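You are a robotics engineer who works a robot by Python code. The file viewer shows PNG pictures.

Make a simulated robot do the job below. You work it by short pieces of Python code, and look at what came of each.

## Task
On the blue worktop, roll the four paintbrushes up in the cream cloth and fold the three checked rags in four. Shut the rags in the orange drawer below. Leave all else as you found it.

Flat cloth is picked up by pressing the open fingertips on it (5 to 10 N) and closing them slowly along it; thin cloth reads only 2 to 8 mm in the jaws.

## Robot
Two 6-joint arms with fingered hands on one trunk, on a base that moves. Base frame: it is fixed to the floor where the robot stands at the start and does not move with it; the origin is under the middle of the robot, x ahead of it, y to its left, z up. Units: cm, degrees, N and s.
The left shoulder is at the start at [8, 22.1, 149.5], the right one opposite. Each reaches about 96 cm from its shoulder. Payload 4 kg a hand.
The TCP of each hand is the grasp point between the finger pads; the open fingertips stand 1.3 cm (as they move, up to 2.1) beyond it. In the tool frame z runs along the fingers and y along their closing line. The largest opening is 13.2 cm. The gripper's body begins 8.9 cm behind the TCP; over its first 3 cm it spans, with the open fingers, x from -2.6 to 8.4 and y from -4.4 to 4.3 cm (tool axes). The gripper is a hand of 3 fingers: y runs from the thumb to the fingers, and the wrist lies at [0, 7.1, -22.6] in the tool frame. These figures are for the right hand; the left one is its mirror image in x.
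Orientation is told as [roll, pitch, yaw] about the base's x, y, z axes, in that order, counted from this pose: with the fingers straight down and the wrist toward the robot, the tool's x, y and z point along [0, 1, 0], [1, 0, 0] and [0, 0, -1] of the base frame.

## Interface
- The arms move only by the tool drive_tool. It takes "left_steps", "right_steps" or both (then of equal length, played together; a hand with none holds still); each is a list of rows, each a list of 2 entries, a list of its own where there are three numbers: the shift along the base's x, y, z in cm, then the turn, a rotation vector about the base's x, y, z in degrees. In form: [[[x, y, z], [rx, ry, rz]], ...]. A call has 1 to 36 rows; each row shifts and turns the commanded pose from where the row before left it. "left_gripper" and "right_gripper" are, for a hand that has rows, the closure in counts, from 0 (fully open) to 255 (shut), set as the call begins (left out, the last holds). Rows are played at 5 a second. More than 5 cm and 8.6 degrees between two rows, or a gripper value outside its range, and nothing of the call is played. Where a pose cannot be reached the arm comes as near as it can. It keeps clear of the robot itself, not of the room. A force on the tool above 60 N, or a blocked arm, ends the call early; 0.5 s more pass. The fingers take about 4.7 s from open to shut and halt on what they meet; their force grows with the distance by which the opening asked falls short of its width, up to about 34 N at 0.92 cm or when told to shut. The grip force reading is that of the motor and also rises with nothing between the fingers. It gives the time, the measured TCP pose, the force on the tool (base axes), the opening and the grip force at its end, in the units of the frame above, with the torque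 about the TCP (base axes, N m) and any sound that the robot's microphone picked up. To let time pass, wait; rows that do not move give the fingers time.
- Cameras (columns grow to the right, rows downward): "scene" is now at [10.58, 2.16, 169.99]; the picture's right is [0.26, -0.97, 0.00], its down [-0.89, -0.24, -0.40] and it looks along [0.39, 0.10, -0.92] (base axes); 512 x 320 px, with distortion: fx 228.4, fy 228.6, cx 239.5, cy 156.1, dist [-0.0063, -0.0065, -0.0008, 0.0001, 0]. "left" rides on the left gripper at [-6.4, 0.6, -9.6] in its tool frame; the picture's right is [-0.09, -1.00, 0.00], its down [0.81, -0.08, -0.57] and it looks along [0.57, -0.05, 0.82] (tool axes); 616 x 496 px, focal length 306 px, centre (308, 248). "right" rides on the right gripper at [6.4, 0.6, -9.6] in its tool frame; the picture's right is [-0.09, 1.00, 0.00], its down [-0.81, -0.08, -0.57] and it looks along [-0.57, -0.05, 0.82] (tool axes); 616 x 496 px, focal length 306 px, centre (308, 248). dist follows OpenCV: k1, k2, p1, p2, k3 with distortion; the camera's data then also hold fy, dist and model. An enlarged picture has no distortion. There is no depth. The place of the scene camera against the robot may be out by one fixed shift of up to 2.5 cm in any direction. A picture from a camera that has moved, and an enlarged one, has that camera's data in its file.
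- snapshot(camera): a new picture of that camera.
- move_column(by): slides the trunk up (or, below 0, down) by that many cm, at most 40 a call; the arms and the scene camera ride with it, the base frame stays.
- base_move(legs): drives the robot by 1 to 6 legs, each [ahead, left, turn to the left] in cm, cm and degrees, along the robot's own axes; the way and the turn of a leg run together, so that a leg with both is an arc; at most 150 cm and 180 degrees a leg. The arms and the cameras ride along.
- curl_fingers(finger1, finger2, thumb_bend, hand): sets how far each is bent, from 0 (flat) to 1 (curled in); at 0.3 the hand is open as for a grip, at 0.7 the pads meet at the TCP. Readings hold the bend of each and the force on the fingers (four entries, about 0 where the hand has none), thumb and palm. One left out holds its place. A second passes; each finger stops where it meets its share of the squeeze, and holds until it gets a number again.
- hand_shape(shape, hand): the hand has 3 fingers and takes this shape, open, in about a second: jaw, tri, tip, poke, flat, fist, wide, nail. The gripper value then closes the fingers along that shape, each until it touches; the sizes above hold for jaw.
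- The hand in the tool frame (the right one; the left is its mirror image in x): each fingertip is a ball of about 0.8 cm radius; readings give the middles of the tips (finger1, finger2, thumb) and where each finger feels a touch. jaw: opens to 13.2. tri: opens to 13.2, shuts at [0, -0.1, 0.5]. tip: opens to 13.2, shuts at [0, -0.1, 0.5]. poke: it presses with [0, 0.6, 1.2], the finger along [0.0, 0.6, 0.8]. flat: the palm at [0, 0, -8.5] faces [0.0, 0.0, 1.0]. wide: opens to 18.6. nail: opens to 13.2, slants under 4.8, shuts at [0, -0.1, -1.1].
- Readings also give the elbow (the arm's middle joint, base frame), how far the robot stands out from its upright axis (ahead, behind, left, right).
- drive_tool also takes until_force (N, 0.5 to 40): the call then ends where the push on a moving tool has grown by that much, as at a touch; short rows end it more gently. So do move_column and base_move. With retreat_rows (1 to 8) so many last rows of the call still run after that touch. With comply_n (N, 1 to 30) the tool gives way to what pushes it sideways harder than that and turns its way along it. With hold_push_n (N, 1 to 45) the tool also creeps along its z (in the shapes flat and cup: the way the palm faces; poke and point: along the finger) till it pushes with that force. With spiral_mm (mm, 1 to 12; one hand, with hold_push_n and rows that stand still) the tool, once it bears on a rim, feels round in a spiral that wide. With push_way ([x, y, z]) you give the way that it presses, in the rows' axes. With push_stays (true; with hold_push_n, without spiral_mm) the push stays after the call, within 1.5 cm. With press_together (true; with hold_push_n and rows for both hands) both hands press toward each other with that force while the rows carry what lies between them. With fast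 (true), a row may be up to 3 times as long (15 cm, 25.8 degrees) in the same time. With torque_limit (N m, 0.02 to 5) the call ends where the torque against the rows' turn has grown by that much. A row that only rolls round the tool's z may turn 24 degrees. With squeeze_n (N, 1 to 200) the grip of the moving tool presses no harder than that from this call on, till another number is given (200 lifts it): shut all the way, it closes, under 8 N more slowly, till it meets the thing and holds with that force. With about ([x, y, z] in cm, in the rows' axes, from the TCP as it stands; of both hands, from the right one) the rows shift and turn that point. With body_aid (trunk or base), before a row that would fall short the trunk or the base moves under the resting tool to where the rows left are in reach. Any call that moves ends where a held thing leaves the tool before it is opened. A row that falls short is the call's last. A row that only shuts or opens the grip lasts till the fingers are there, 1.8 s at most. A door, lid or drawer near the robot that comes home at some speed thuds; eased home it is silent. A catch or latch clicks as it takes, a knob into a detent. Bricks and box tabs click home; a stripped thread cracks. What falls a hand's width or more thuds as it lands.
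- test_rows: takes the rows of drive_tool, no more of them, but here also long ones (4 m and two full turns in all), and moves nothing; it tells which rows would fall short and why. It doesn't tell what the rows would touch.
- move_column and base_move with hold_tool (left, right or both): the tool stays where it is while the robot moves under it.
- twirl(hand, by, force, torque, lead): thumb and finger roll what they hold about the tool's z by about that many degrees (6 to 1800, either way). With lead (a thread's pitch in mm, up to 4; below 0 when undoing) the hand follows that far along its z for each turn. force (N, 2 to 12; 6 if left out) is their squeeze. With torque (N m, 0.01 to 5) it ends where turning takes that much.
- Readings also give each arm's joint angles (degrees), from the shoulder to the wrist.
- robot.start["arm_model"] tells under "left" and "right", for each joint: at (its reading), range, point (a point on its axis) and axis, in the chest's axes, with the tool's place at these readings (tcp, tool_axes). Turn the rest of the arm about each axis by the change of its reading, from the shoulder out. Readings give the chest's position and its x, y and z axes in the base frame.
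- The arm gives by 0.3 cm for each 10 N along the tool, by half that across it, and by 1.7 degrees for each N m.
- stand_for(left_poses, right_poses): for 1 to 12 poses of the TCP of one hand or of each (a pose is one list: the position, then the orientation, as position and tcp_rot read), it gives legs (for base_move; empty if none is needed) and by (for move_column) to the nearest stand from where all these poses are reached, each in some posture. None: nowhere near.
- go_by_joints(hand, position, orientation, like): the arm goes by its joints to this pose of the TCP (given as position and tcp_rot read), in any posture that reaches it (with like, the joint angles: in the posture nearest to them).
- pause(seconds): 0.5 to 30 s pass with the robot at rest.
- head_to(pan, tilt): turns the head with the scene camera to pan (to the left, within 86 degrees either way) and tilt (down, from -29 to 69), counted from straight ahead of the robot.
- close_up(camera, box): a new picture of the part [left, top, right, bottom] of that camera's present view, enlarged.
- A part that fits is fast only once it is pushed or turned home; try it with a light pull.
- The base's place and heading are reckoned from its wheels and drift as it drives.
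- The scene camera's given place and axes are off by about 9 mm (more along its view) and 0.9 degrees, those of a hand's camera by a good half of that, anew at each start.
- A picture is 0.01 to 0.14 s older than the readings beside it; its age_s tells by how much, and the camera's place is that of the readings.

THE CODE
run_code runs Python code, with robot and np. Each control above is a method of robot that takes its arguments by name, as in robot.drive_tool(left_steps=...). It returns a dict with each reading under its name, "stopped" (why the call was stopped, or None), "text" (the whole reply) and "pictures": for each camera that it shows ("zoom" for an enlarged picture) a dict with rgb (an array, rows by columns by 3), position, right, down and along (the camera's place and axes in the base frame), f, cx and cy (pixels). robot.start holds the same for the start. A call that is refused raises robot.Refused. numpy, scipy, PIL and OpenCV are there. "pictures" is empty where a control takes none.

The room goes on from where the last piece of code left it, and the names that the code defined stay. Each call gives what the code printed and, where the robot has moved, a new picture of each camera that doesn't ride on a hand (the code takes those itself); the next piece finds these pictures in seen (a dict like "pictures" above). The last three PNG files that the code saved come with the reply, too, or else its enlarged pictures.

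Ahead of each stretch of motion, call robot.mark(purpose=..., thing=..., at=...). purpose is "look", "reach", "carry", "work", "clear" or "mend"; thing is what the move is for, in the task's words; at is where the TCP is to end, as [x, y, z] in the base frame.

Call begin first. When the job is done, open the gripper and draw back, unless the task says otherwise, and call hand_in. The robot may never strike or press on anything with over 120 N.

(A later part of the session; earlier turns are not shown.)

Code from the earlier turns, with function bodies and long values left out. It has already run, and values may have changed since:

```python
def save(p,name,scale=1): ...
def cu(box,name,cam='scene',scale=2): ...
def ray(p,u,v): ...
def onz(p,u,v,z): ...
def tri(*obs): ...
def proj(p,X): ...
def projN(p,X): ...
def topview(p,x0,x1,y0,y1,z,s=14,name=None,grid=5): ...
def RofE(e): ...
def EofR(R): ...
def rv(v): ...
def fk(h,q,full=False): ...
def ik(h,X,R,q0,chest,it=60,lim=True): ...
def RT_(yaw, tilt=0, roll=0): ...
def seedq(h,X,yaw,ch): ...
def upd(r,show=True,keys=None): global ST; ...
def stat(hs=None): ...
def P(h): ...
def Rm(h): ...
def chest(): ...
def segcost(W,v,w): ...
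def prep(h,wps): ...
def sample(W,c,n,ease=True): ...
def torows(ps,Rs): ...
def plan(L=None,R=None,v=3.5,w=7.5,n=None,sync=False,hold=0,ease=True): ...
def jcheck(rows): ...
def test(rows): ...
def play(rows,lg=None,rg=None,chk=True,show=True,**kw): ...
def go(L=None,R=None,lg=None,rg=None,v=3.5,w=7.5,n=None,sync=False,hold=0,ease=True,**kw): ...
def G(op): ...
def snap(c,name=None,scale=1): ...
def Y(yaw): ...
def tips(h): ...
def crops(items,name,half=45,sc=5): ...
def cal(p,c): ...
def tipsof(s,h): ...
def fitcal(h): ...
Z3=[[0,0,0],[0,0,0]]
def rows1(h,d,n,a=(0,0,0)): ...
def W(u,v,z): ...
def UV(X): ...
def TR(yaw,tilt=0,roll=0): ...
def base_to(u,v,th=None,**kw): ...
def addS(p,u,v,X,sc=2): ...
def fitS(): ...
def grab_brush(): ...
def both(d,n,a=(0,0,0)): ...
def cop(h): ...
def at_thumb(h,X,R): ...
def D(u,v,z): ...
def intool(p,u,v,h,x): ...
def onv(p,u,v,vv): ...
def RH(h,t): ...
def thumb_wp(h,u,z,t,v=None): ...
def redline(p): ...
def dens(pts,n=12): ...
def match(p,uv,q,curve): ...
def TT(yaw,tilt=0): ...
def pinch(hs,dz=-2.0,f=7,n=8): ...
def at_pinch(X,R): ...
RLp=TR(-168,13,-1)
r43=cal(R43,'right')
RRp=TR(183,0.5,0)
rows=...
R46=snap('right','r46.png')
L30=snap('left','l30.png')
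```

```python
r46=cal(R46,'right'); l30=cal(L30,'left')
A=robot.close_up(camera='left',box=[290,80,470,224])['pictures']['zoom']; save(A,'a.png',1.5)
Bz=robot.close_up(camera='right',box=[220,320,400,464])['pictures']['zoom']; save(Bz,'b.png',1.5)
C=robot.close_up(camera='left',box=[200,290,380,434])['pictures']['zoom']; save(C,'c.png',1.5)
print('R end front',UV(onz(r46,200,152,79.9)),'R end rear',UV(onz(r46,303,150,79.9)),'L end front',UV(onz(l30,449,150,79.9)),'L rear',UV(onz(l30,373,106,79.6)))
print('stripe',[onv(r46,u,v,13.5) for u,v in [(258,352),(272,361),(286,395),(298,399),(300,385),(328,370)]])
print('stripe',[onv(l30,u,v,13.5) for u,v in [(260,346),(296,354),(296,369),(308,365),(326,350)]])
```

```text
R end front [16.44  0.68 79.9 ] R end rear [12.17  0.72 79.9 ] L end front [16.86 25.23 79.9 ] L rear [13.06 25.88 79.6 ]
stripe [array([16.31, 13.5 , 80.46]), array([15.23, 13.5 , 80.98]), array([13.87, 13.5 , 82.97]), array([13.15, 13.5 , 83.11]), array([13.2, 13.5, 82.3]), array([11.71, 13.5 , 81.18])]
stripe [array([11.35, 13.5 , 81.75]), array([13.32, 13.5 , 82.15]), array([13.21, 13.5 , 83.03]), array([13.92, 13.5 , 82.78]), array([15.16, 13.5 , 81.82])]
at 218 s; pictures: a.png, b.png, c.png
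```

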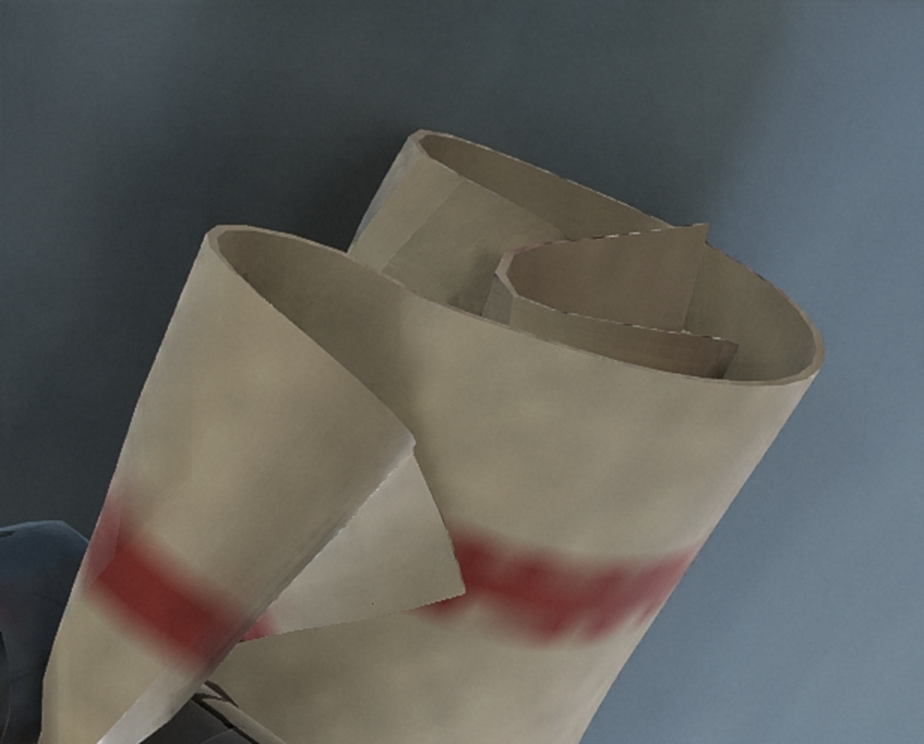

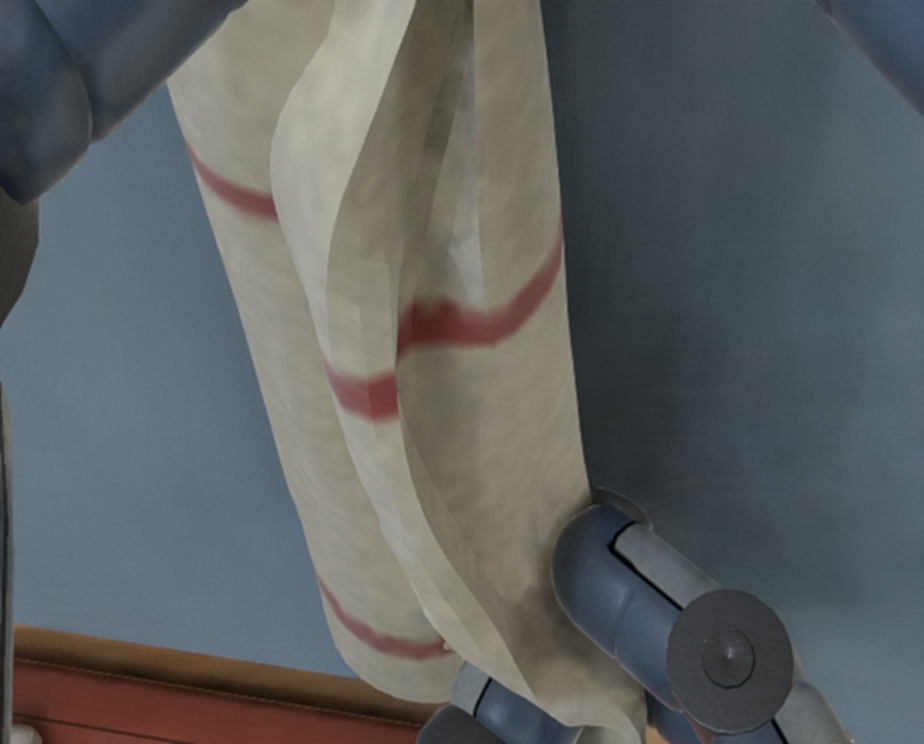

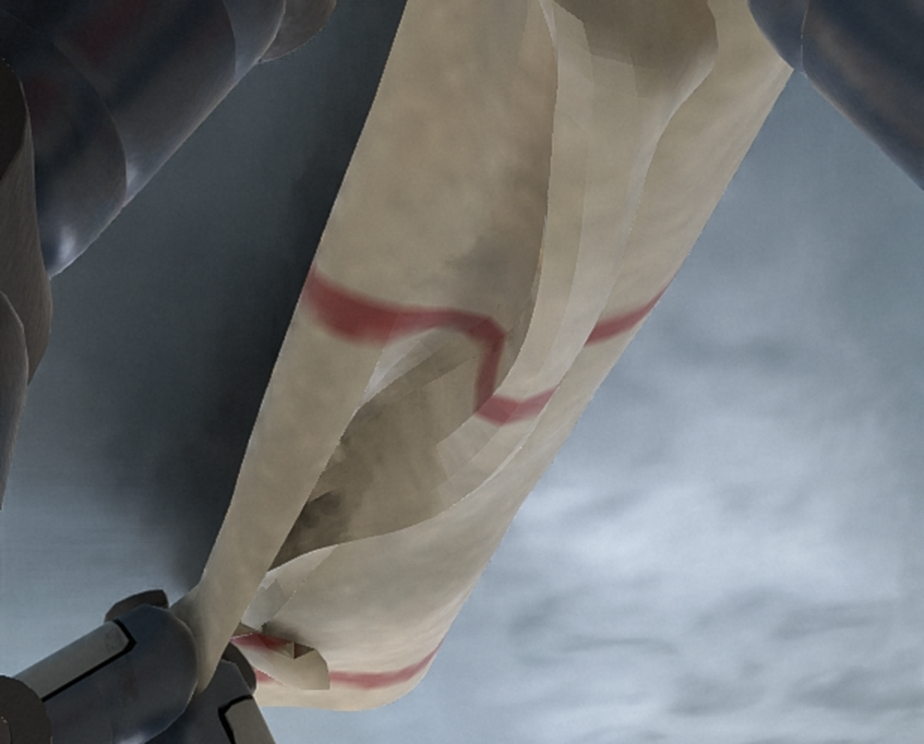

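```python
rows=plan(L=[at_pinch(W(11.0,21.2,81.2),TR(-168,-24,-1))],R=[at_pinch(W(11.0,3.8,81.2),TR(180,-24,1))],v=.6,w=4,sync=True)
jcheck(rows); play(rows)
play({'left':[Z3]*3},lg=G(1.4),chk=False)
rows=plan(L=[at_pinch(W(8.5,20.5,81.1),TR(-168,-26,-1)),at_pinch(W(5.6,19.5,80.9),TR(-168,-26,-1))],v=.7,w=4)
jcheck(rows); play(rows)
R47=snap('right','r47.png'); L31=snap('left','l31.png')
```

```text
jc left 6 min [  -3.  -26.    0.  115.  -21.  -48. -162.] max [  -2.  -19.    0.  116.  -10.  -28. -150.] minabsJ6 28.0 err 0.0
  jc right 6 min [ -51.   -7.    0.  100.  -56.  -63. -128.] max [ -46.   -3.    0.  102.  -38.  -57. -112.] minabsJ6 57.0 err 0.0
t223.1 L p[55.13, 44.68, 81.64] r[6.1, 23.1, -172.5] F[-0.7, -8.2, 1.3] op0.0 gf19.8 ff[0.0, 0.0, 0.0, 0.1, 0.0, 0.0] q[-4, -26, 0, 116, -21, -28, -150]
t223.1 R p[53.4, 27.21, 81.71] r[-1.1, 23.9, 174.1] F[0.9, 10.3, 0.9] op0.0 gf20.0 ff[0.1, 0.1, 0.1, 0.0, 0.0, 0.0] q[-52, -7, 0, 101, -56, -58, -112]
  > left joints allow a turn about the tool's z of: [0.0, -140.0]
  > right joints allow a turn about the tool's z of: [100.0, -40.0]
t225.4 L p[55.13, 44.68, 81.63] r[6.1, 23.1, -172.5] F[0.3, -0.1, 0.8] op1.25 gf0.0 ff[0.0, 0.0, 0.0, 0.0, 0.1, 0.0] q[-4, -26, 0, 116, -21, -28, -150]
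  > left joints allow a turn about the tool's z of: [10.0, -140.0]
  jc left 11 min [ -11.  -35.    0.  115.  -41.  -28. -150.] max [  -3.  -26.    0.  118.  -21.  -24. -127.] minabsJ6 24.0 err 0.0
t228.4 L p[49.54, 43.63, 81.33] r[6.6, 25.5, -171.8] F[0.6, 0.3, 0.7] op1.46 gf0.0 ff[0.0, 0.0, 0.0, 0.1, 0.0, 0.1] q[-12, -35, 0, 119, -44, -26, -124]
  > left joints allow a turn about the tool's z of: [0.0, -260.0]
at 228 s; pictures: scene, r47.png, l31.png
```

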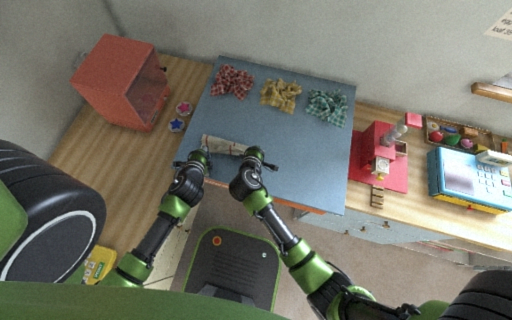

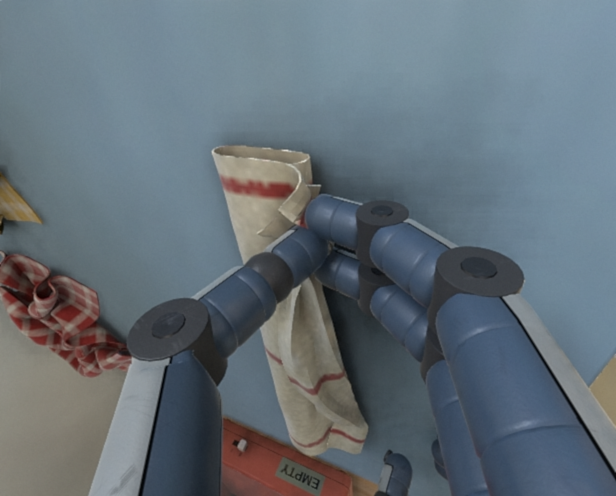

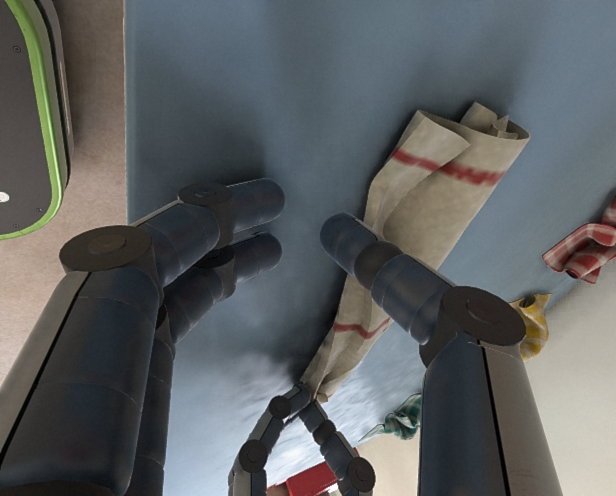

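```python
r47=cal(R47,'right'); l31=cal(L31,'left')
Z16=cu([192,120,272,170],'z16.png'); z16=cal(Z16,'scene')
Bz=robot.close_up(camera='right',box=[230,320,410,464])['pictures']['zoom']; save(Bz,'b.png',1.5)
C=robot.close_up(camera='left',box=[330,80,550,256])['pictures']['zoom']; save(C,'c.png',1.5)
```

```text
at 228 s; pictures: z16.png, b.png, c.png
```

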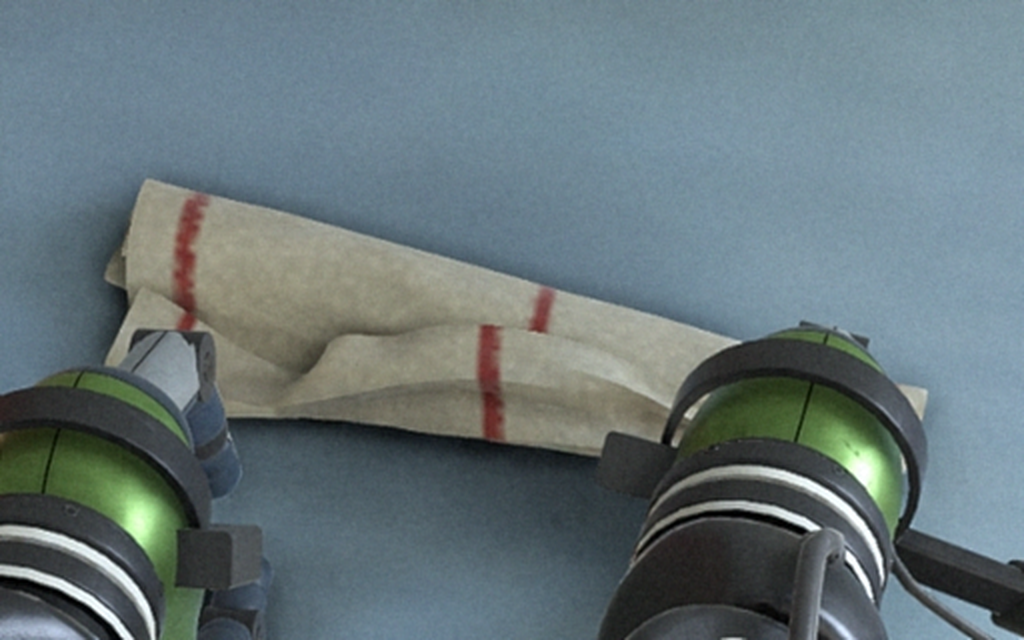

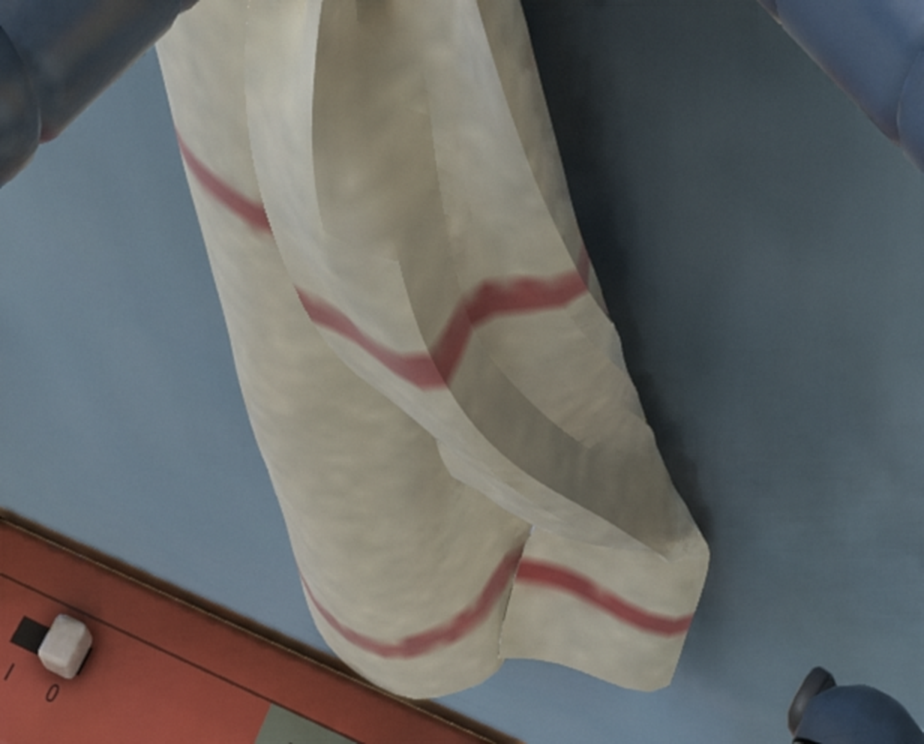

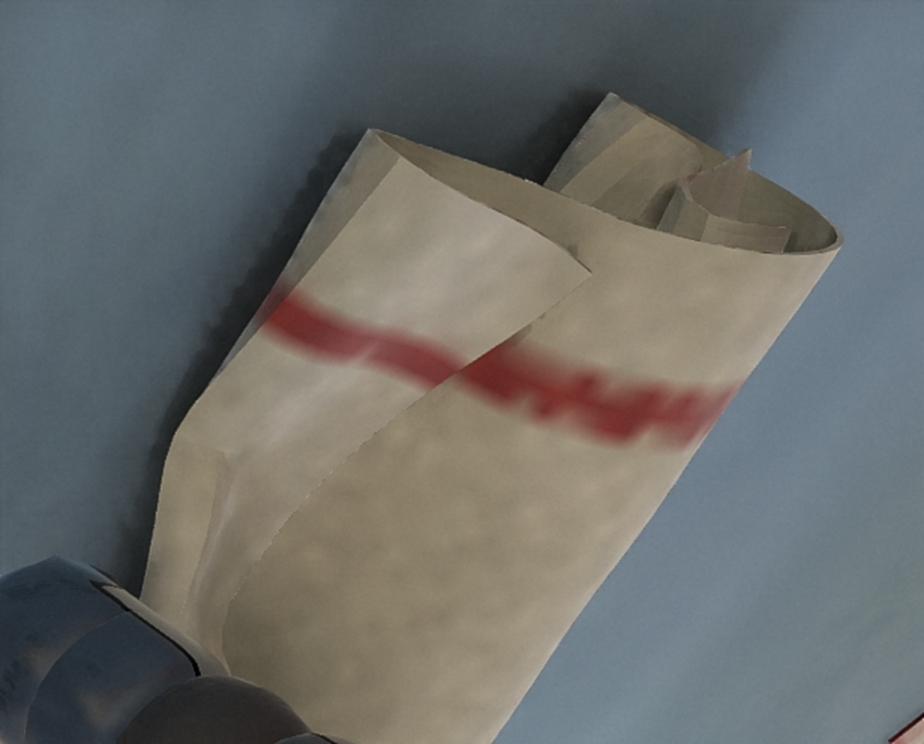

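```python
qb=cal(Bz,'right'); qc=cal(C,'left')
for n,a,b in (('edge',(490,326),(298,298)),('apex',(492,385),(437,372)),('fold',(497,438),(587,275)),('edge17',(335,338),(447,462)),('edge dip',(295,375),(530,527)),('front',(545,290),(180,145))):
    X,e=tri((z16,a[0]/2,a[1]/2),(qb,b[0]/1.5,b[1]/1.5)); print(n,UV(X),np.round(e,2))
print([onv(qb,u/1.5,v/1.5,13.3) for u,v in [(180,145),(265,217),(298,298),(350,330),(400,365),(437,372),(470,305),(520,295),(585,283),(585,245)]])
for z in (81.5,82.2): print(z,[UV(onz(z16,u/2,v/2,z)) for u,v in [(335,338),(420,332),(490,326),(570,340),(640,372),(680,395)]])
print('roll front',[UV(onz(z16,u/2,v/2,80.3)) for u,v in [(150,180),(400,247),(700,330),(925,388)]])
```

```text
edge [13.82 13.6  81.72] [0.02 0.02]
apex [11.72 12.91 82.3 ] [0.03 0.03]
fold [10.57 12.45 80.98] [0.06 0.06]
edge17 [12.56 18.12 80.94] [0.1 0.1]
edge dip [11.24 18.91 80.95] [0.27 0.27]
front [15.7  12.46 81.01] [0.07 0.07]
[array([16.07, 13.3 , 80.53]), array([14.56, 13.3 , 81.07]), array([13.71, 13.3 , 81.87]), array([12.98, 13.3 , 82.02]), array([12.28, 13.3 , 82.19]), array([11.87, 13.3 , 82.13]), array([11.82, 13.3 , 81.27]), array([11.33, 13.3 , 80.96]), array([10.68, 13.3 , 80.57]), array([10.83, 13.3 , 80.12])]
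81.5 [array([12.21, 18.  , 81.5 ]), array([13.12, 15.61, 81.5 ]), array([13.9 , 13.64, 81.5 ]), array([14.13, 11.19, 81.5 ]), array([13.69,  8.88, 81.5 ]), array([13.3 ,  7.53, 81.5 ])]
82.2 [array([11.9 , 17.86, 82.2 ]), array([12.8 , 15.48, 82.2 ]), array([13.58, 13.53, 82.2 ]), array([13.8 , 11.11, 82.2 ]), array([13.37,  8.82, 82.2 ]), array([12.98,  7.48, 82.2 ])]
roll front [array([16.35, 25.46, 80.3 ]), array([16.29, 17.28, 80.3 ]), array([16.14,  7.6 , 80.3 ]), array([16.16,  0.5 , 80.3 ])]
at 228 s; pictures: none, as the robot has not moved
```

```python
YL,RLr=-170,-9; YR,RRr=180,9
def th_at(h,u,v,z,t,op):
    R=RH(h,t); return (W(u,v,z)-R@np.array([0,-(op/2+.85),.45]),R)
play({'right':[[[0,0,.2],[0,0,0]]]*3},rg=G(2.5),chk=False,show=False)
rows=plan(L=[(W(7,19,84.5),TR(-169,-15,-4)),th_at('left',14.9,17.0,84.6,6,5.5),th_at('left',14.7,17.0,83.0,6,5.5)],R=[(W(10.4,4.3,84.5),TR(180,-15,3)),th_at('right',15.4,9.0,84.6,6,5.5),th_at('right',15.2,9.0,83.0,6,5.5)],v=1.5,w=5,sync=True)
jcheck(rows); play(rows,lg=G(5.5),rg=G(5.5))
R48=snap('right','r48.png'); L32=snap('left','l32.png')
```

```text
> right joints allow a turn about the tool's z of: [90.0, -40.0]
  jc left 10 min [ -10.  -34.    0.  113.  -35.  -75. -162.] max [  -5.   -7.    0.  124.   -2.  -28. -134.] minabsJ6 28.0 err 0.0
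  jc right 10 min [ -51.   -7.    0.   95.  -53.  -75. -136.] max [ -41.    9.    0.  106.  -17.  -59. -115.] minabsJ6 59.0 err 0.0
t232.7 L p[55.16, 39.83, 83.88] r[7.8, -7.6, -175.7] F[-0.2, 0.2, 1.0] op5.47 gf0.0 ff[0.1, 0.1, 0.0, 0.0, 0.0, 0.0] q[-5, -8, 0, 114, -2, -73, -162]
t232.7 R p[54.87, 32.4, 83.84] r[-8.8, -5.7, 174.3] F[0.5, -1.0, 0.6] op5.46 gf0.1 ff[0.0, 0.0, 0.0, 0.0, 0.0, 0.0] q[-41, 8, 0, 96, -18, -73, -134]
  > left joints allow a turn about the tool's z of: [0.0, -80.0]
  > right joints allow a turn about the tool's z of: [50.0, -30.0]
at 233 s; pictures: scene, r48.png, l32.png
```

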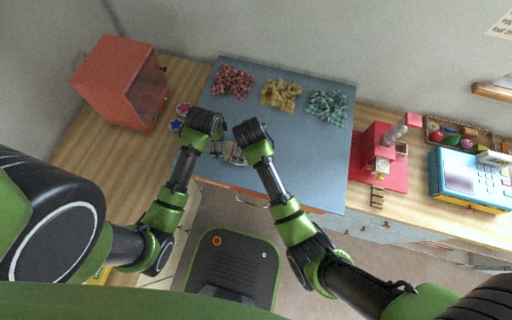

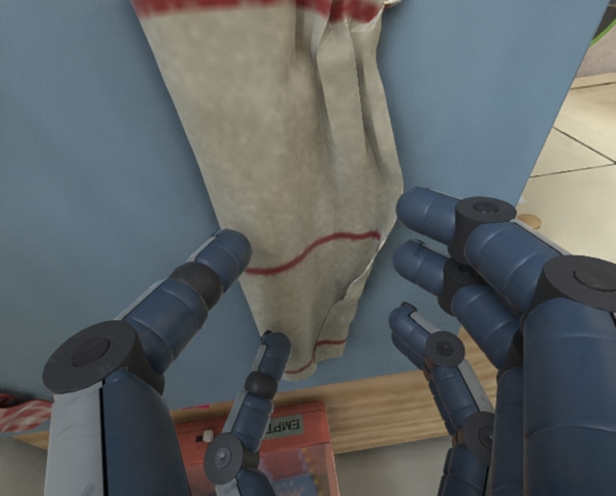

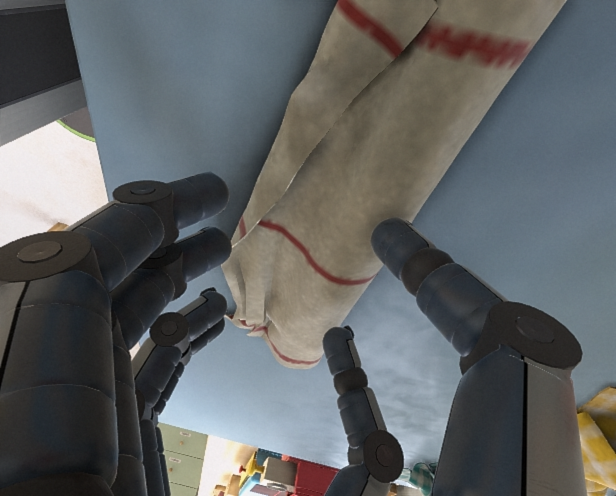

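```python
r48=cal(R48,'right'); l32=cal(L32,'left')
Z17=cu([192,120,272,170],'z17.png'); z17=cal(Z17,'scene')
Bz=robot.close_up(camera='right',box=[220,170,460,362])['pictures']['zoom']; save(Bz,'b.png',1.5)
C=robot.close_up(camera='left',box=[200,190,400,350])['pictures']['zoom']; save(C,'c.png',1.5)
print([onv(r48,u,v,13.4) for u,v in [(247,270),(270,272),(300,258),(325,240),(350,236),(379,236)]])
print([onv(l32,u,v,13.4) for u,v in [(375,278),(345,282),(310,258),(285,233),(260,222),(243,228)]])
print([UV(onz(r48,u,v,79.4)) for u,v in [(382,10),(385,100),(402,190),(380,250),(360,295),(343,355)]])
print([UV(onz(l32,u,v,79.4)) for u,v in [(338,0),(290,100),(255,185),(238,225)]],[UV(onz(l32,u,v,80)) for u,v in [(437,8),(402,54),(320,140),(260,220)]])
```

```text
[array([15.85, 13.4 , 80.08]), array([14.57, 13.4 , 80.49]), array([12.83, 13.4 , 79.78]), array([11.21, 13.4 , 78.62]), array([ 9.7, 13.4, 78.6]), array([ 8.05, 13.4 , 78.98])]
[array([15.67, 13.4 , 81.7 ]), array([14.13, 13.4 , 82.57]), array([12.23, 13.4 , 81.71]), array([10.66, 13.4 , 80.48]), array([ 9.24, 13.4 , 80.25]), array([ 8.58, 13.4 , 81.08])]
[array([ 8.78,  2.67, 79.4 ]), array([ 8.44,  5.58, 79.4 ]), array([ 7.22, 10.07, 79.4 ]), array([ 8.06, 14.15, 79.4 ]), array([ 9.18, 18.3 , 79.4 ]), array([10.51, 26.69, 79.4 ])]
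[array([10.14, 23.04, 79.4 ]), array([ 9.3 , 19.48, 79.4 ]), array([ 8.49, 14.94, 79.4 ]), array([ 7.93, 11.95, 79.4 ])] [array([13.19, 23.74, 80.  ]), array([12.74, 22.33, 80.  ]), array([10.96, 18.54, 80.  ]), array([ 9.18, 13.32, 80.  ])]
at 233 s; pictures: z17.png, b.png, c.png
```

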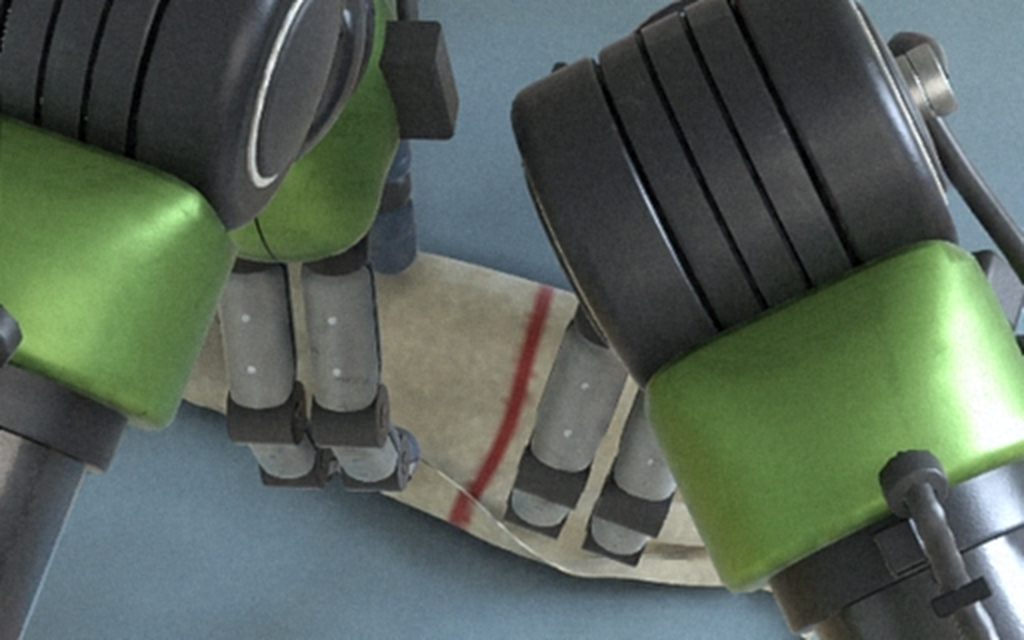

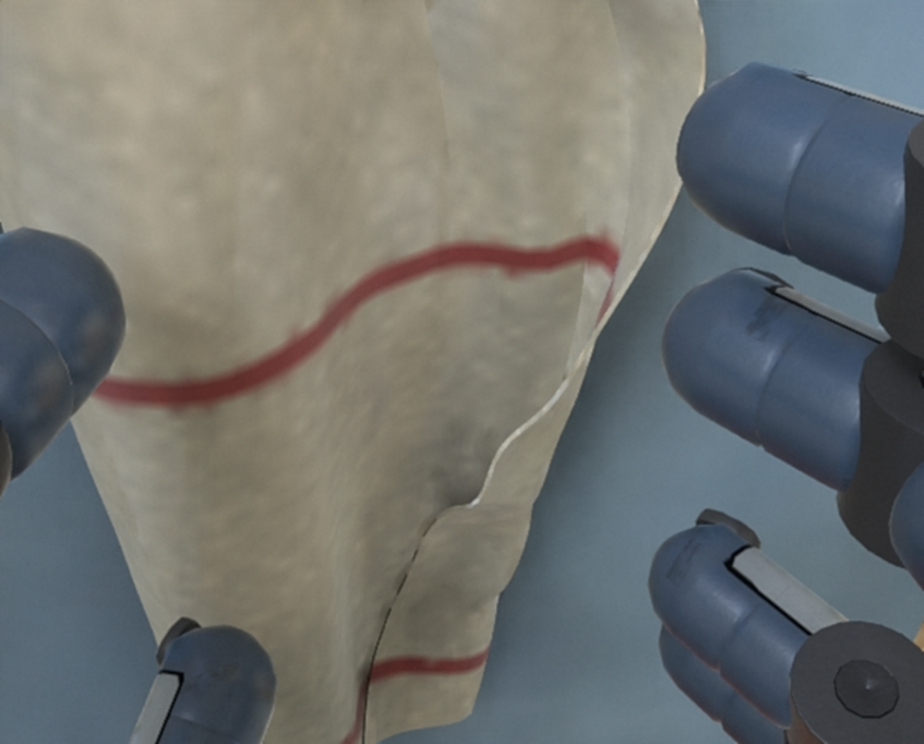

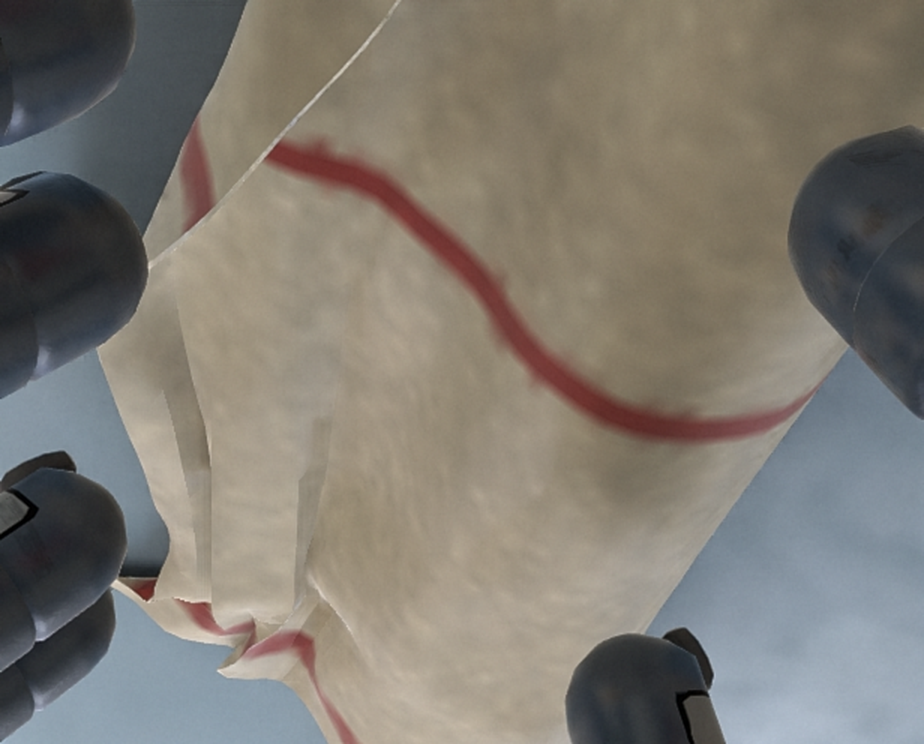

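```python
robot.mark(purpose='reach',thing='cream cloth roll',at=W(14.4,7.6,80.6).tolist())
YL,RLr=-170,-11; YR,RRr=180,3
rows=plan(L=[th_at('left',12.0,16.2,82.9,6,5.5),th_at('left',10.95,15.8,81.6,5,5.5),th_at('left',10.9,15.8,80.35,5,5.5)],R=[(W(14.0,8.0,83.6),RH('right',2)),(W(14.4,7.6,82.4),RH('right',0.3)),(W(14.4,7.6,81.2),RH('right',0.3))],v=1,w=4,sync=True)
jcheck(rows); play(rows,rg=G(4.8),squeeze_n=20,show=False)
play(rows1('right',[0,0,-.9],3),until_force=3,show=False)
play({'right':[Z3]*6},rg=255,squeeze_n=6,hold_push_n=3,chk=False)
print([[UV(t) for t in tips(h)] for h in('left','right')])
R49=snap('right','r49.png'); L33=snap('left','l33.png')
```

```text
jc left 8 min [  -6.  -15.    0.  114.   -2.  -73. -162.] max [  -5.   -8.    0.  117.   -0.  -66. -160.] minabsJ6 66.0 err 0.0
  jc right 8 min [ -41.    9.    0.   89.  -25.  -73. -136.] max [ -41.   10.    0.   95.  -18.  -67. -134.] minabsJ6 67.0 err 0.0
  > left joints allow a turn about the tool's z of: [10.0, -40.0]
  > right joints allow a turn about the tool's z of: [80.0, -30.0]
STOPPED: stopped in row 3 (right hand): the force on the tool changed by as much as was asked; the commanded pose now lies on the row's line, as far along as the tool got
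  > right joints allow a turn about the tool's z of: [90.0, -30.0]
  > stopped in row 3 (right hand): the force on the tool changed by as much as was asked; the commanded pose now lies on the row's line, as far along as the tool got
t238.6 R p[57.4, 30.71, 80.51] r[-3.3, -0.7, 174.4] F[-0.2, -0.3, 2.4] op2.74 gf6.2 ff[1.8, 2.4, 0.1, 0.1, 3.1, 0.1] q[-41, 9, 0, 88, -25, -66, -134]
  > right joints allow a turn about the tool's z of: [90.0, -30.0]
[[array([ 3.7 , 15.75, 81.03]), array([ 4.22, 13.44, 81.36]), array([11.01, 15.89, 80.36])], [array([12.2 ,  6.44, 80.02]), array([12.24,  8.81, 79.94]), array([16.65,  7.54, 80.11])]]
at 239 s; pictures: scene, r49.png, l33.png
```

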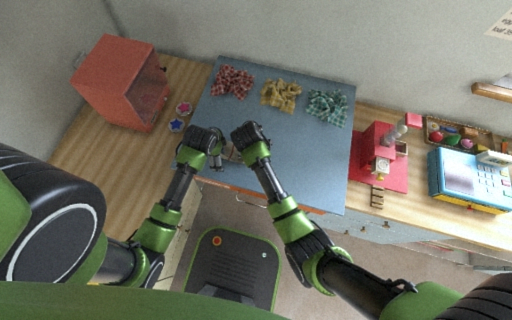

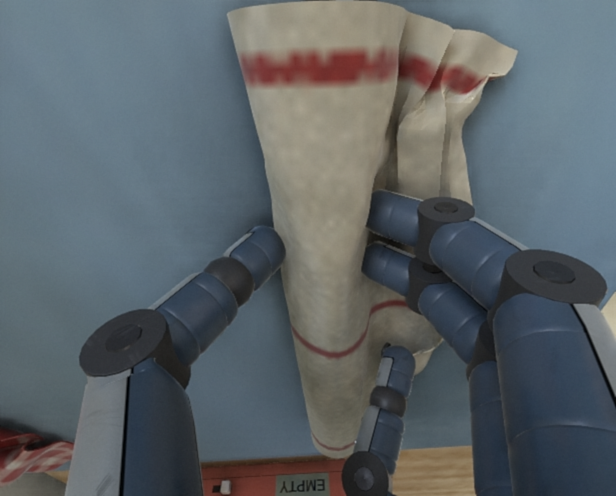

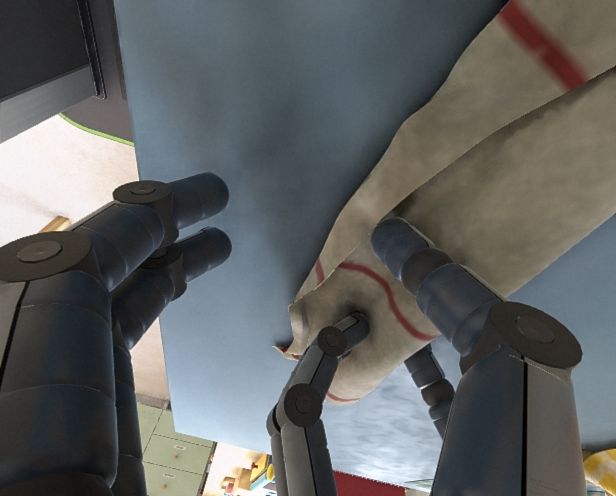

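```python
def thL(u,v,z,yaw,t,roll,op=5.5):
    R=TR(yaw,t,roll); return (W(u,v,z)-R@np.array([0,-(op/2+.85),.45]),R)
robot.mark(purpose='work',thing='cream cloth',at=W(6,24,81).tolist())
rows=plan(L=[thL(10.2,15.7,80.2,-170,5,-10),thL(9.0,16.0,80.2,-170,6,-9),thL(8.6,18.3,80.2,-166,6,-6),thL(8.9,22,80.2,-160,6,-3),thL(8.6,25.3,80.2,-155,6,0)],v=.9,w=3)
jcheck(rows); play(rows)
R50=snap('right','r50.png'); L34=snap('left','l34.png')
```

```text
jc left 14 min [  -8.  -17.    0.  115.  -17.  -70. -160.] max [  -1.  -15.    0.  117.   -2.  -66. -153.] minabsJ6 66.0 err 0.0
t242.4 L p[49.95, 47.64, 81.0] r[-2.5, -5.7, -160.7] F[-0.1, -0.2, 0.2] op5.47 gf0.0 ff[0.0, 0.1, 0.1, 0.0, 0.0, 0.0] q[-2, -17, 0, 117, -17, -70, -153]
  > left joints allow a turn about the tool's z of: [10.0, -70.0]
at 242 s; pictures: scene, r50.png, l34.png
```

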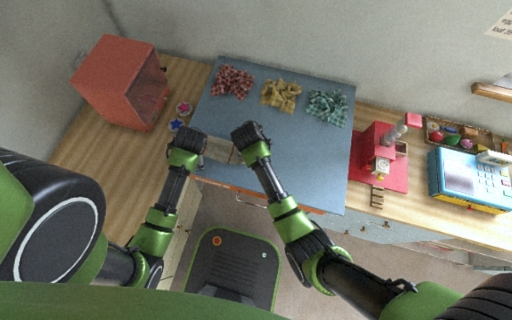

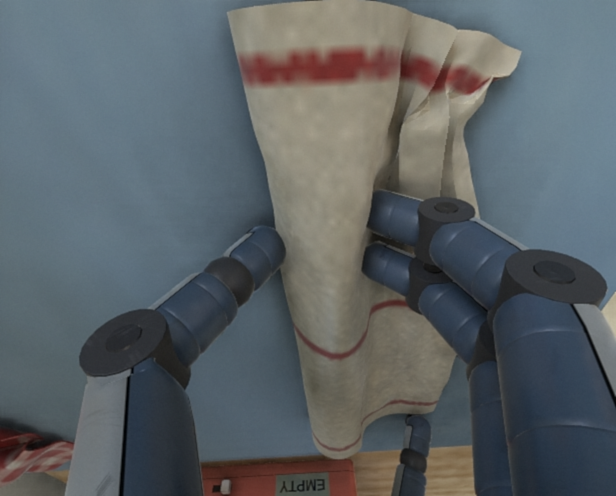

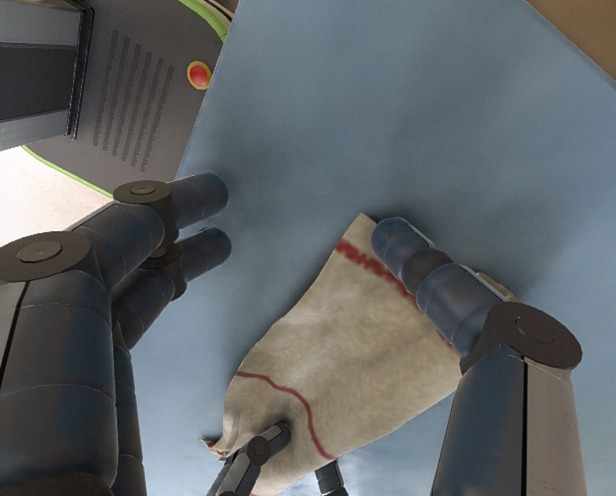

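```python
robot.mark(purpose='reach',thing='cream cloth roll',at=W(14.4,13.3,80.5).tolist())
play({'right':[[[0,0,.12],[0,0,0]]]*4},rg=G(4.6),chk=False,show=False)
rows=plan(L=[(W(6,23.5,83.5),TR(-158,4,0)),(W(10.5,20,84.6),TR(-168,2,0)),(W(14.3,13.4,84.0),TR(-178,0.3,0)),(W(14.35,13.3,81.4),TR(-178,0.3,0))],
          R=[(W(14.4,7.3,84),TR(180,0,3)),(W(16,-3,87),TR(175)),(W(19,-11,89),TR(165)),(W(20,-13,89.5),TR(160))],v=2.2,w=5,sync=True)
jcheck(rows); play(rows,lg=G(4.8))
L35=snap('left','l35.png'); l35=cal(L35,'left'); R51=snap('right','r51.png')
print([proj(l35,np.r_[t[:2],79.3]) for t in tips('left')])
```

```text
> right joints allow a turn about the tool's z of: [90.0, -30.0]
  jc left 14 min [ -14.  -17.    0.  107.  -16.  -71. -164.] max [  -1.   -5.    0.  121.  -11.  -63. -155.] minabsJ6 63.0 err 0.0
  jc right 14 min [ -41.    4.    0.   90.  -25.  -80. -147.] max [ -17.    9.    0.  107.  -22.  -68. -135.] minabsJ6 68.0 err 0.0
t247.0 L p[57.91, 36.4, 81.44] r[0.1, 0.0, 176.9] F[0.0, 0.4, 0.8] op4.77 gf0.1 ff[0.0, 0.0, 0.0, 0.0, 0.0, 0.1] q[-14, -6, 0, 107, -12, -62, -162]
t247.0 R p[60.96, 9.68, 89.58] r[0.1, 0.1, 154.8] F[0.9, 0.2, -0.1] op4.63 gf0.1 ff[0.0, 0.0, 0.0, 0.1, 0.1, 0.1] q[-17, 6, 0, 108, -23, -80, -146]
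  > left joints allow a turn about the tool's z of: [0.0, -90.0]
  > right joints allow a turn about the tool's z of: [60.0, -20.0]
[array([224.42, 176.24]), array([228.54, 224.71]), array([376.23, 214.92])]
at 247 s; pictures: scene, l35.png, r51.png
```

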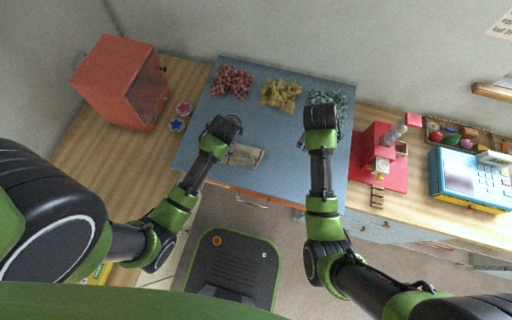

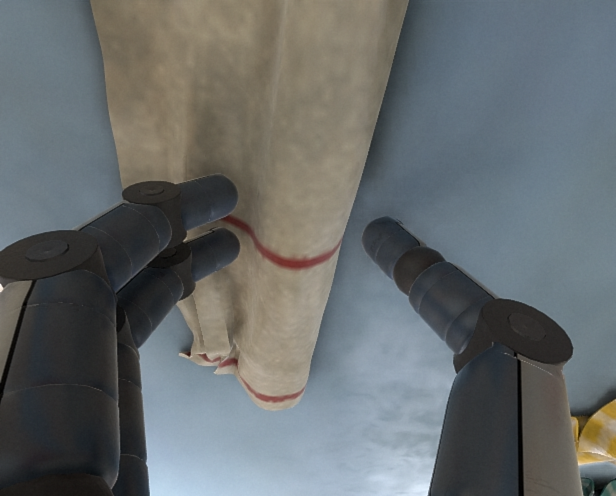

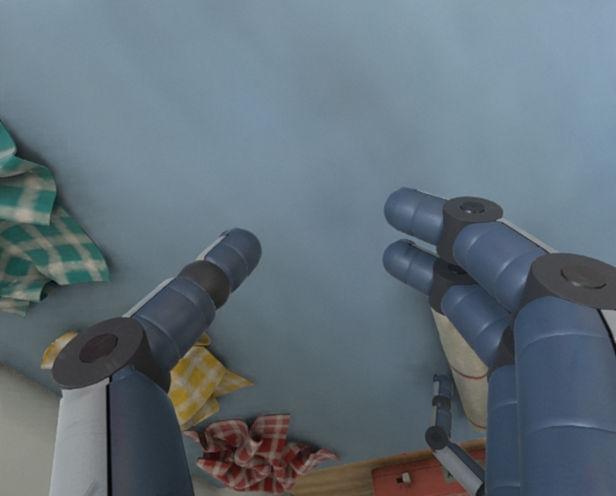

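```python
play(rows1('left',[0,0,-1.2],4),until_force=4,show=False)
play({'left':[Z3]*7},lg=255,squeeze_n=9,hold_push_n=4,chk=False)
L36=snap('left','l36.png')
robot.mark(purpose='carry',thing='cream cloth roll',at=W(15.5,26.5,80.7).tolist())
play(rows1('left',[0,0,2.4],5))
L37=snap('left','l37.png'); R52=snap('right','r52.png')
```

```text
STOPPED: stopped in row 4 (left hand): the force on the tool changed by as much as was asked; the commanded pose now lies on the row's line, as far along as the tool got
  > left joints allow a turn about the tool's z of: [0.0, -90.0]
  > stopped in row 4 (left hand): the force on the tool changed by as much as was asked; the commanded pose now lies on the row's line, as far along as the tool got
t252.2 L p[57.97, 36.38, 80.58] r[0.1, 0.1, 176.9] F[2.4, 0.7, 6.0] op2.87 gf9.0 ff[2.2, 1.6, 0.0, 0.0, 5.5, 0.0] q[-14, -6, 0, 106, -12, -61, -161]
  > left joints allow a turn about the tool's z of: [0.0, -90.0]
t254.1 L p[57.95, 36.34, 82.83] r[0.1, 0.0, 176.9] F[0.1, 0.3, -0.2] op1.01 gf0.1 ff[0.0, 0.0, 0.0, 0.0, 0.0, 0.0] q[-15, -6, 0, 109, -12, -65, -162]
STOPPED: stopped in row 5 (left hand): the held thing left the tool; the commanded pose is now the measured one
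  > left joints allow a turn about the tool's z of: [0.0, -90.0]
  > stopped in row 5 (left hand): the held thing left the tool; the commanded pose is now the measured one
at 254 s; pictures: scene, l36.png, l37.png, r52.png
```

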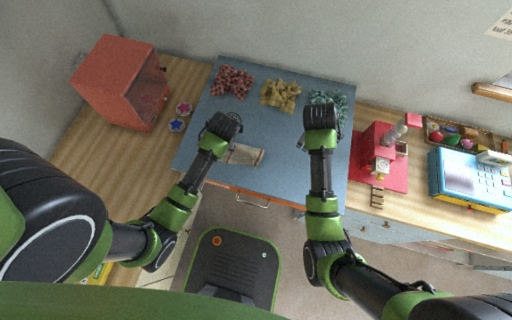

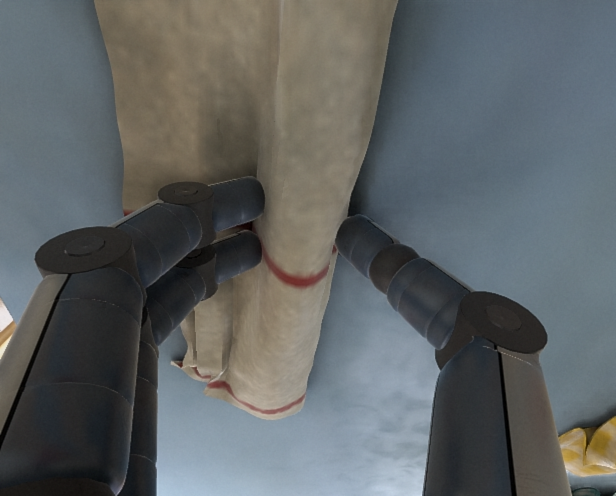

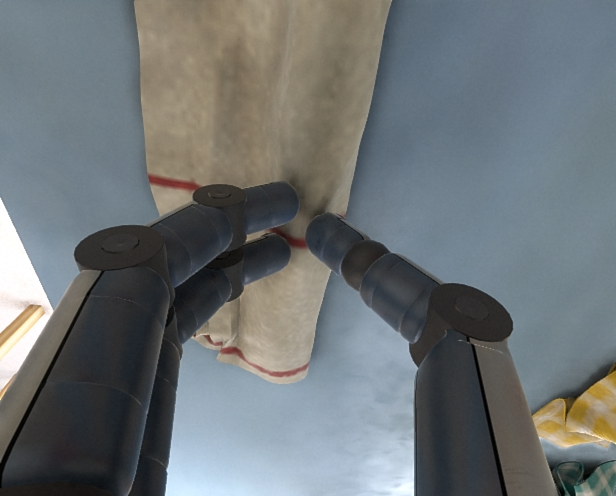

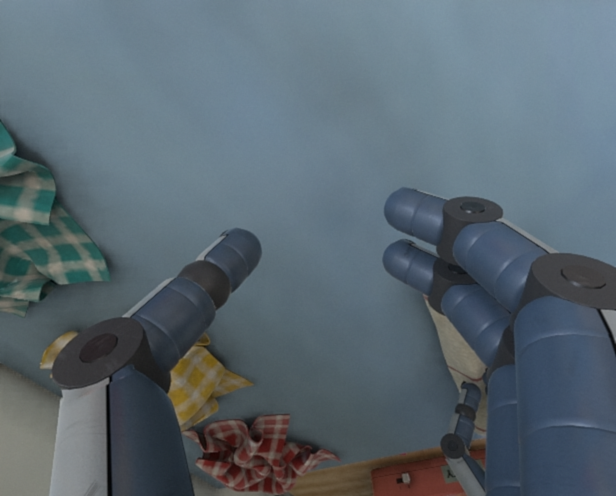

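```python
l37=cal(L37,'left')
Z18=cu([192,120,282,176],'z18.png'); z18=cal(Z18,'scene')
print('front',[UV(onz(l37,u,v,79.8)) for u,v in [(391,0),(360,160),(330,270),(308,375)]])
print('rear edge',[UV(onz(l37,u,v,79.3)) for u,v in [(134,0),(148,180),(195,338)]])
print('R end',[UV(onz(l37,u,v,80)) for u,v in [(305,378),(275,383),(245,368),(220,358)]])
print('crease',[UV(onz(l37,u,v,80.5)) for u,v in [(298,10),(278,160),(243,320)]])
```

```text
front [array([16.31, 20.7 , 79.8 ]), array([16.58, 15.45, 79.8 ]), array([16.42,  9.39, 79.8 ]), array([16.64, -0.42, 79.8 ])]
rear edge [array([ 7.89, 19.53, 79.3 ]), array([ 7.33, 12.98, 79.3 ]), array([ 8.68,  1.86, 79.3 ])]
R end [array([16.44, -0.5 , 80.  ]), array([14.37, -1.48, 80.  ]), array([12.17,  0.04, 80.  ]), array([10.48,  0.93, 80.  ])]
crease [array([13.42, 20.  , 80.5 ]), array([13.21, 15.21, 80.5 ]), array([12.02,  5.55, 80.5 ])]
at 254 s; pictures: z18.png
```

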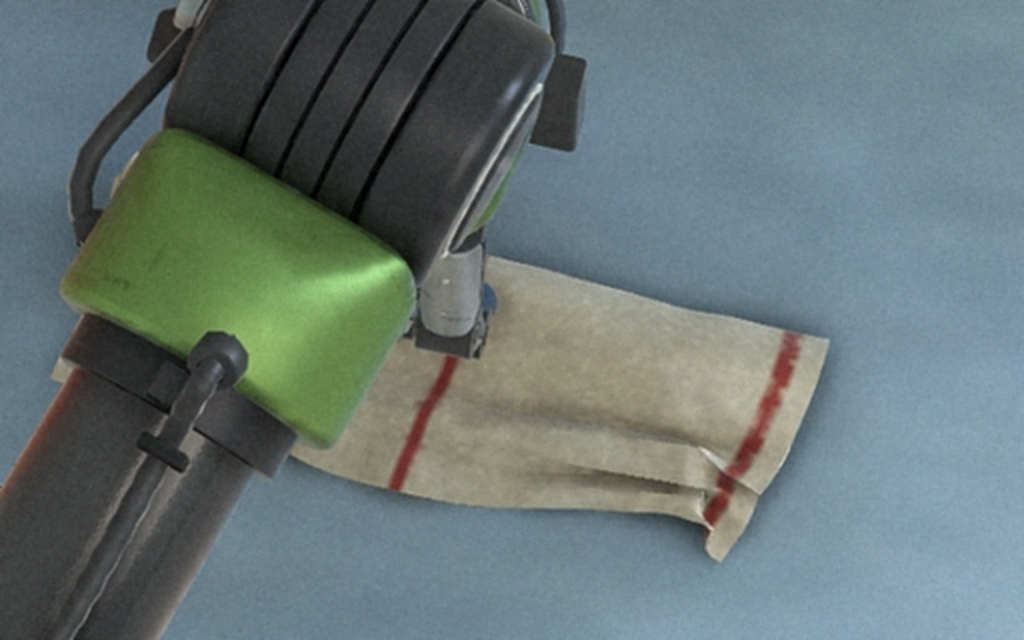

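```python
robot.mark(purpose='mend',thing='cream cloth roll',at=W(14.5,2.0,80.6).tolist())
rows=plan(L=[(W(14.4,15.5,84.6),TR(-175)),(W(14.4,23.9,84.2),TR(-162))],R=[(W(16,-2.5,86.5),TR(175)),(W(14.5,2.0,84.2),TR(180))],v=2,w=5,sync=True)
jcheck(rows); play(rows,lg=G(4.8),rg=G(4.8))
R53=snap('right','r53.png'); L38=snap('left','l38.png'); r53=cal(R53,'right'); l38=cal(L38,'left')
print([proj(l38,np.r_[t[:2],79.6]) for t in tips('left')],[proj(r53,np.r_[t[:2],79.6]) for t in tips('right')])
```

```text
jc left 13 min [ -14.   -7.    0.  109.  -12.  -68. -163.] max [   1.   -6.    0.  112.  -11.  -65. -161.] minabsJ6 65.0 err 0.0
  jc right 13 min [ -37.    5.    0.   99.  -24.  -80. -145.] max [ -18.    6.    0.  107.  -23.  -72. -142.] minabsJ6 72.0 err 0.0
t257.3 L p[58.95, 46.99, 84.23] r[-0.1, -0.2, -167.7] F[0.0, -0.3, 0.4] op4.73 gf0.1 ff[0.0, 0.1, 0.1, 0.0, 0.1, 0.1] q[0, -7, 0, 112, -12, -68, -162]
t257.3 R p[56.94, 25.17, 84.2] r[0.3, -0.1, 174.4] F[0.7, -0.5, -0.3] op4.68 gf0.1 ff[0.0, 0.0, 0.0, 0.0, 0.0, 0.0] q[-37, 5, 0, 99, -24, -72, -142]
  > left joints allow a turn about the tool's z of: [0.0, -80.0]
  > right joints allow a turn about the tool's z of: [70.0, -20.0]
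[array([238.74, 157.3 ]), array([239.15, 200.64]), array([368.52, 191.73])] [array([387.24, 164.8 ]), array([384.43, 212.37]), array([255.31, 202.23])]
at 257 s; pictures: scene, r53.png, l38.png
```

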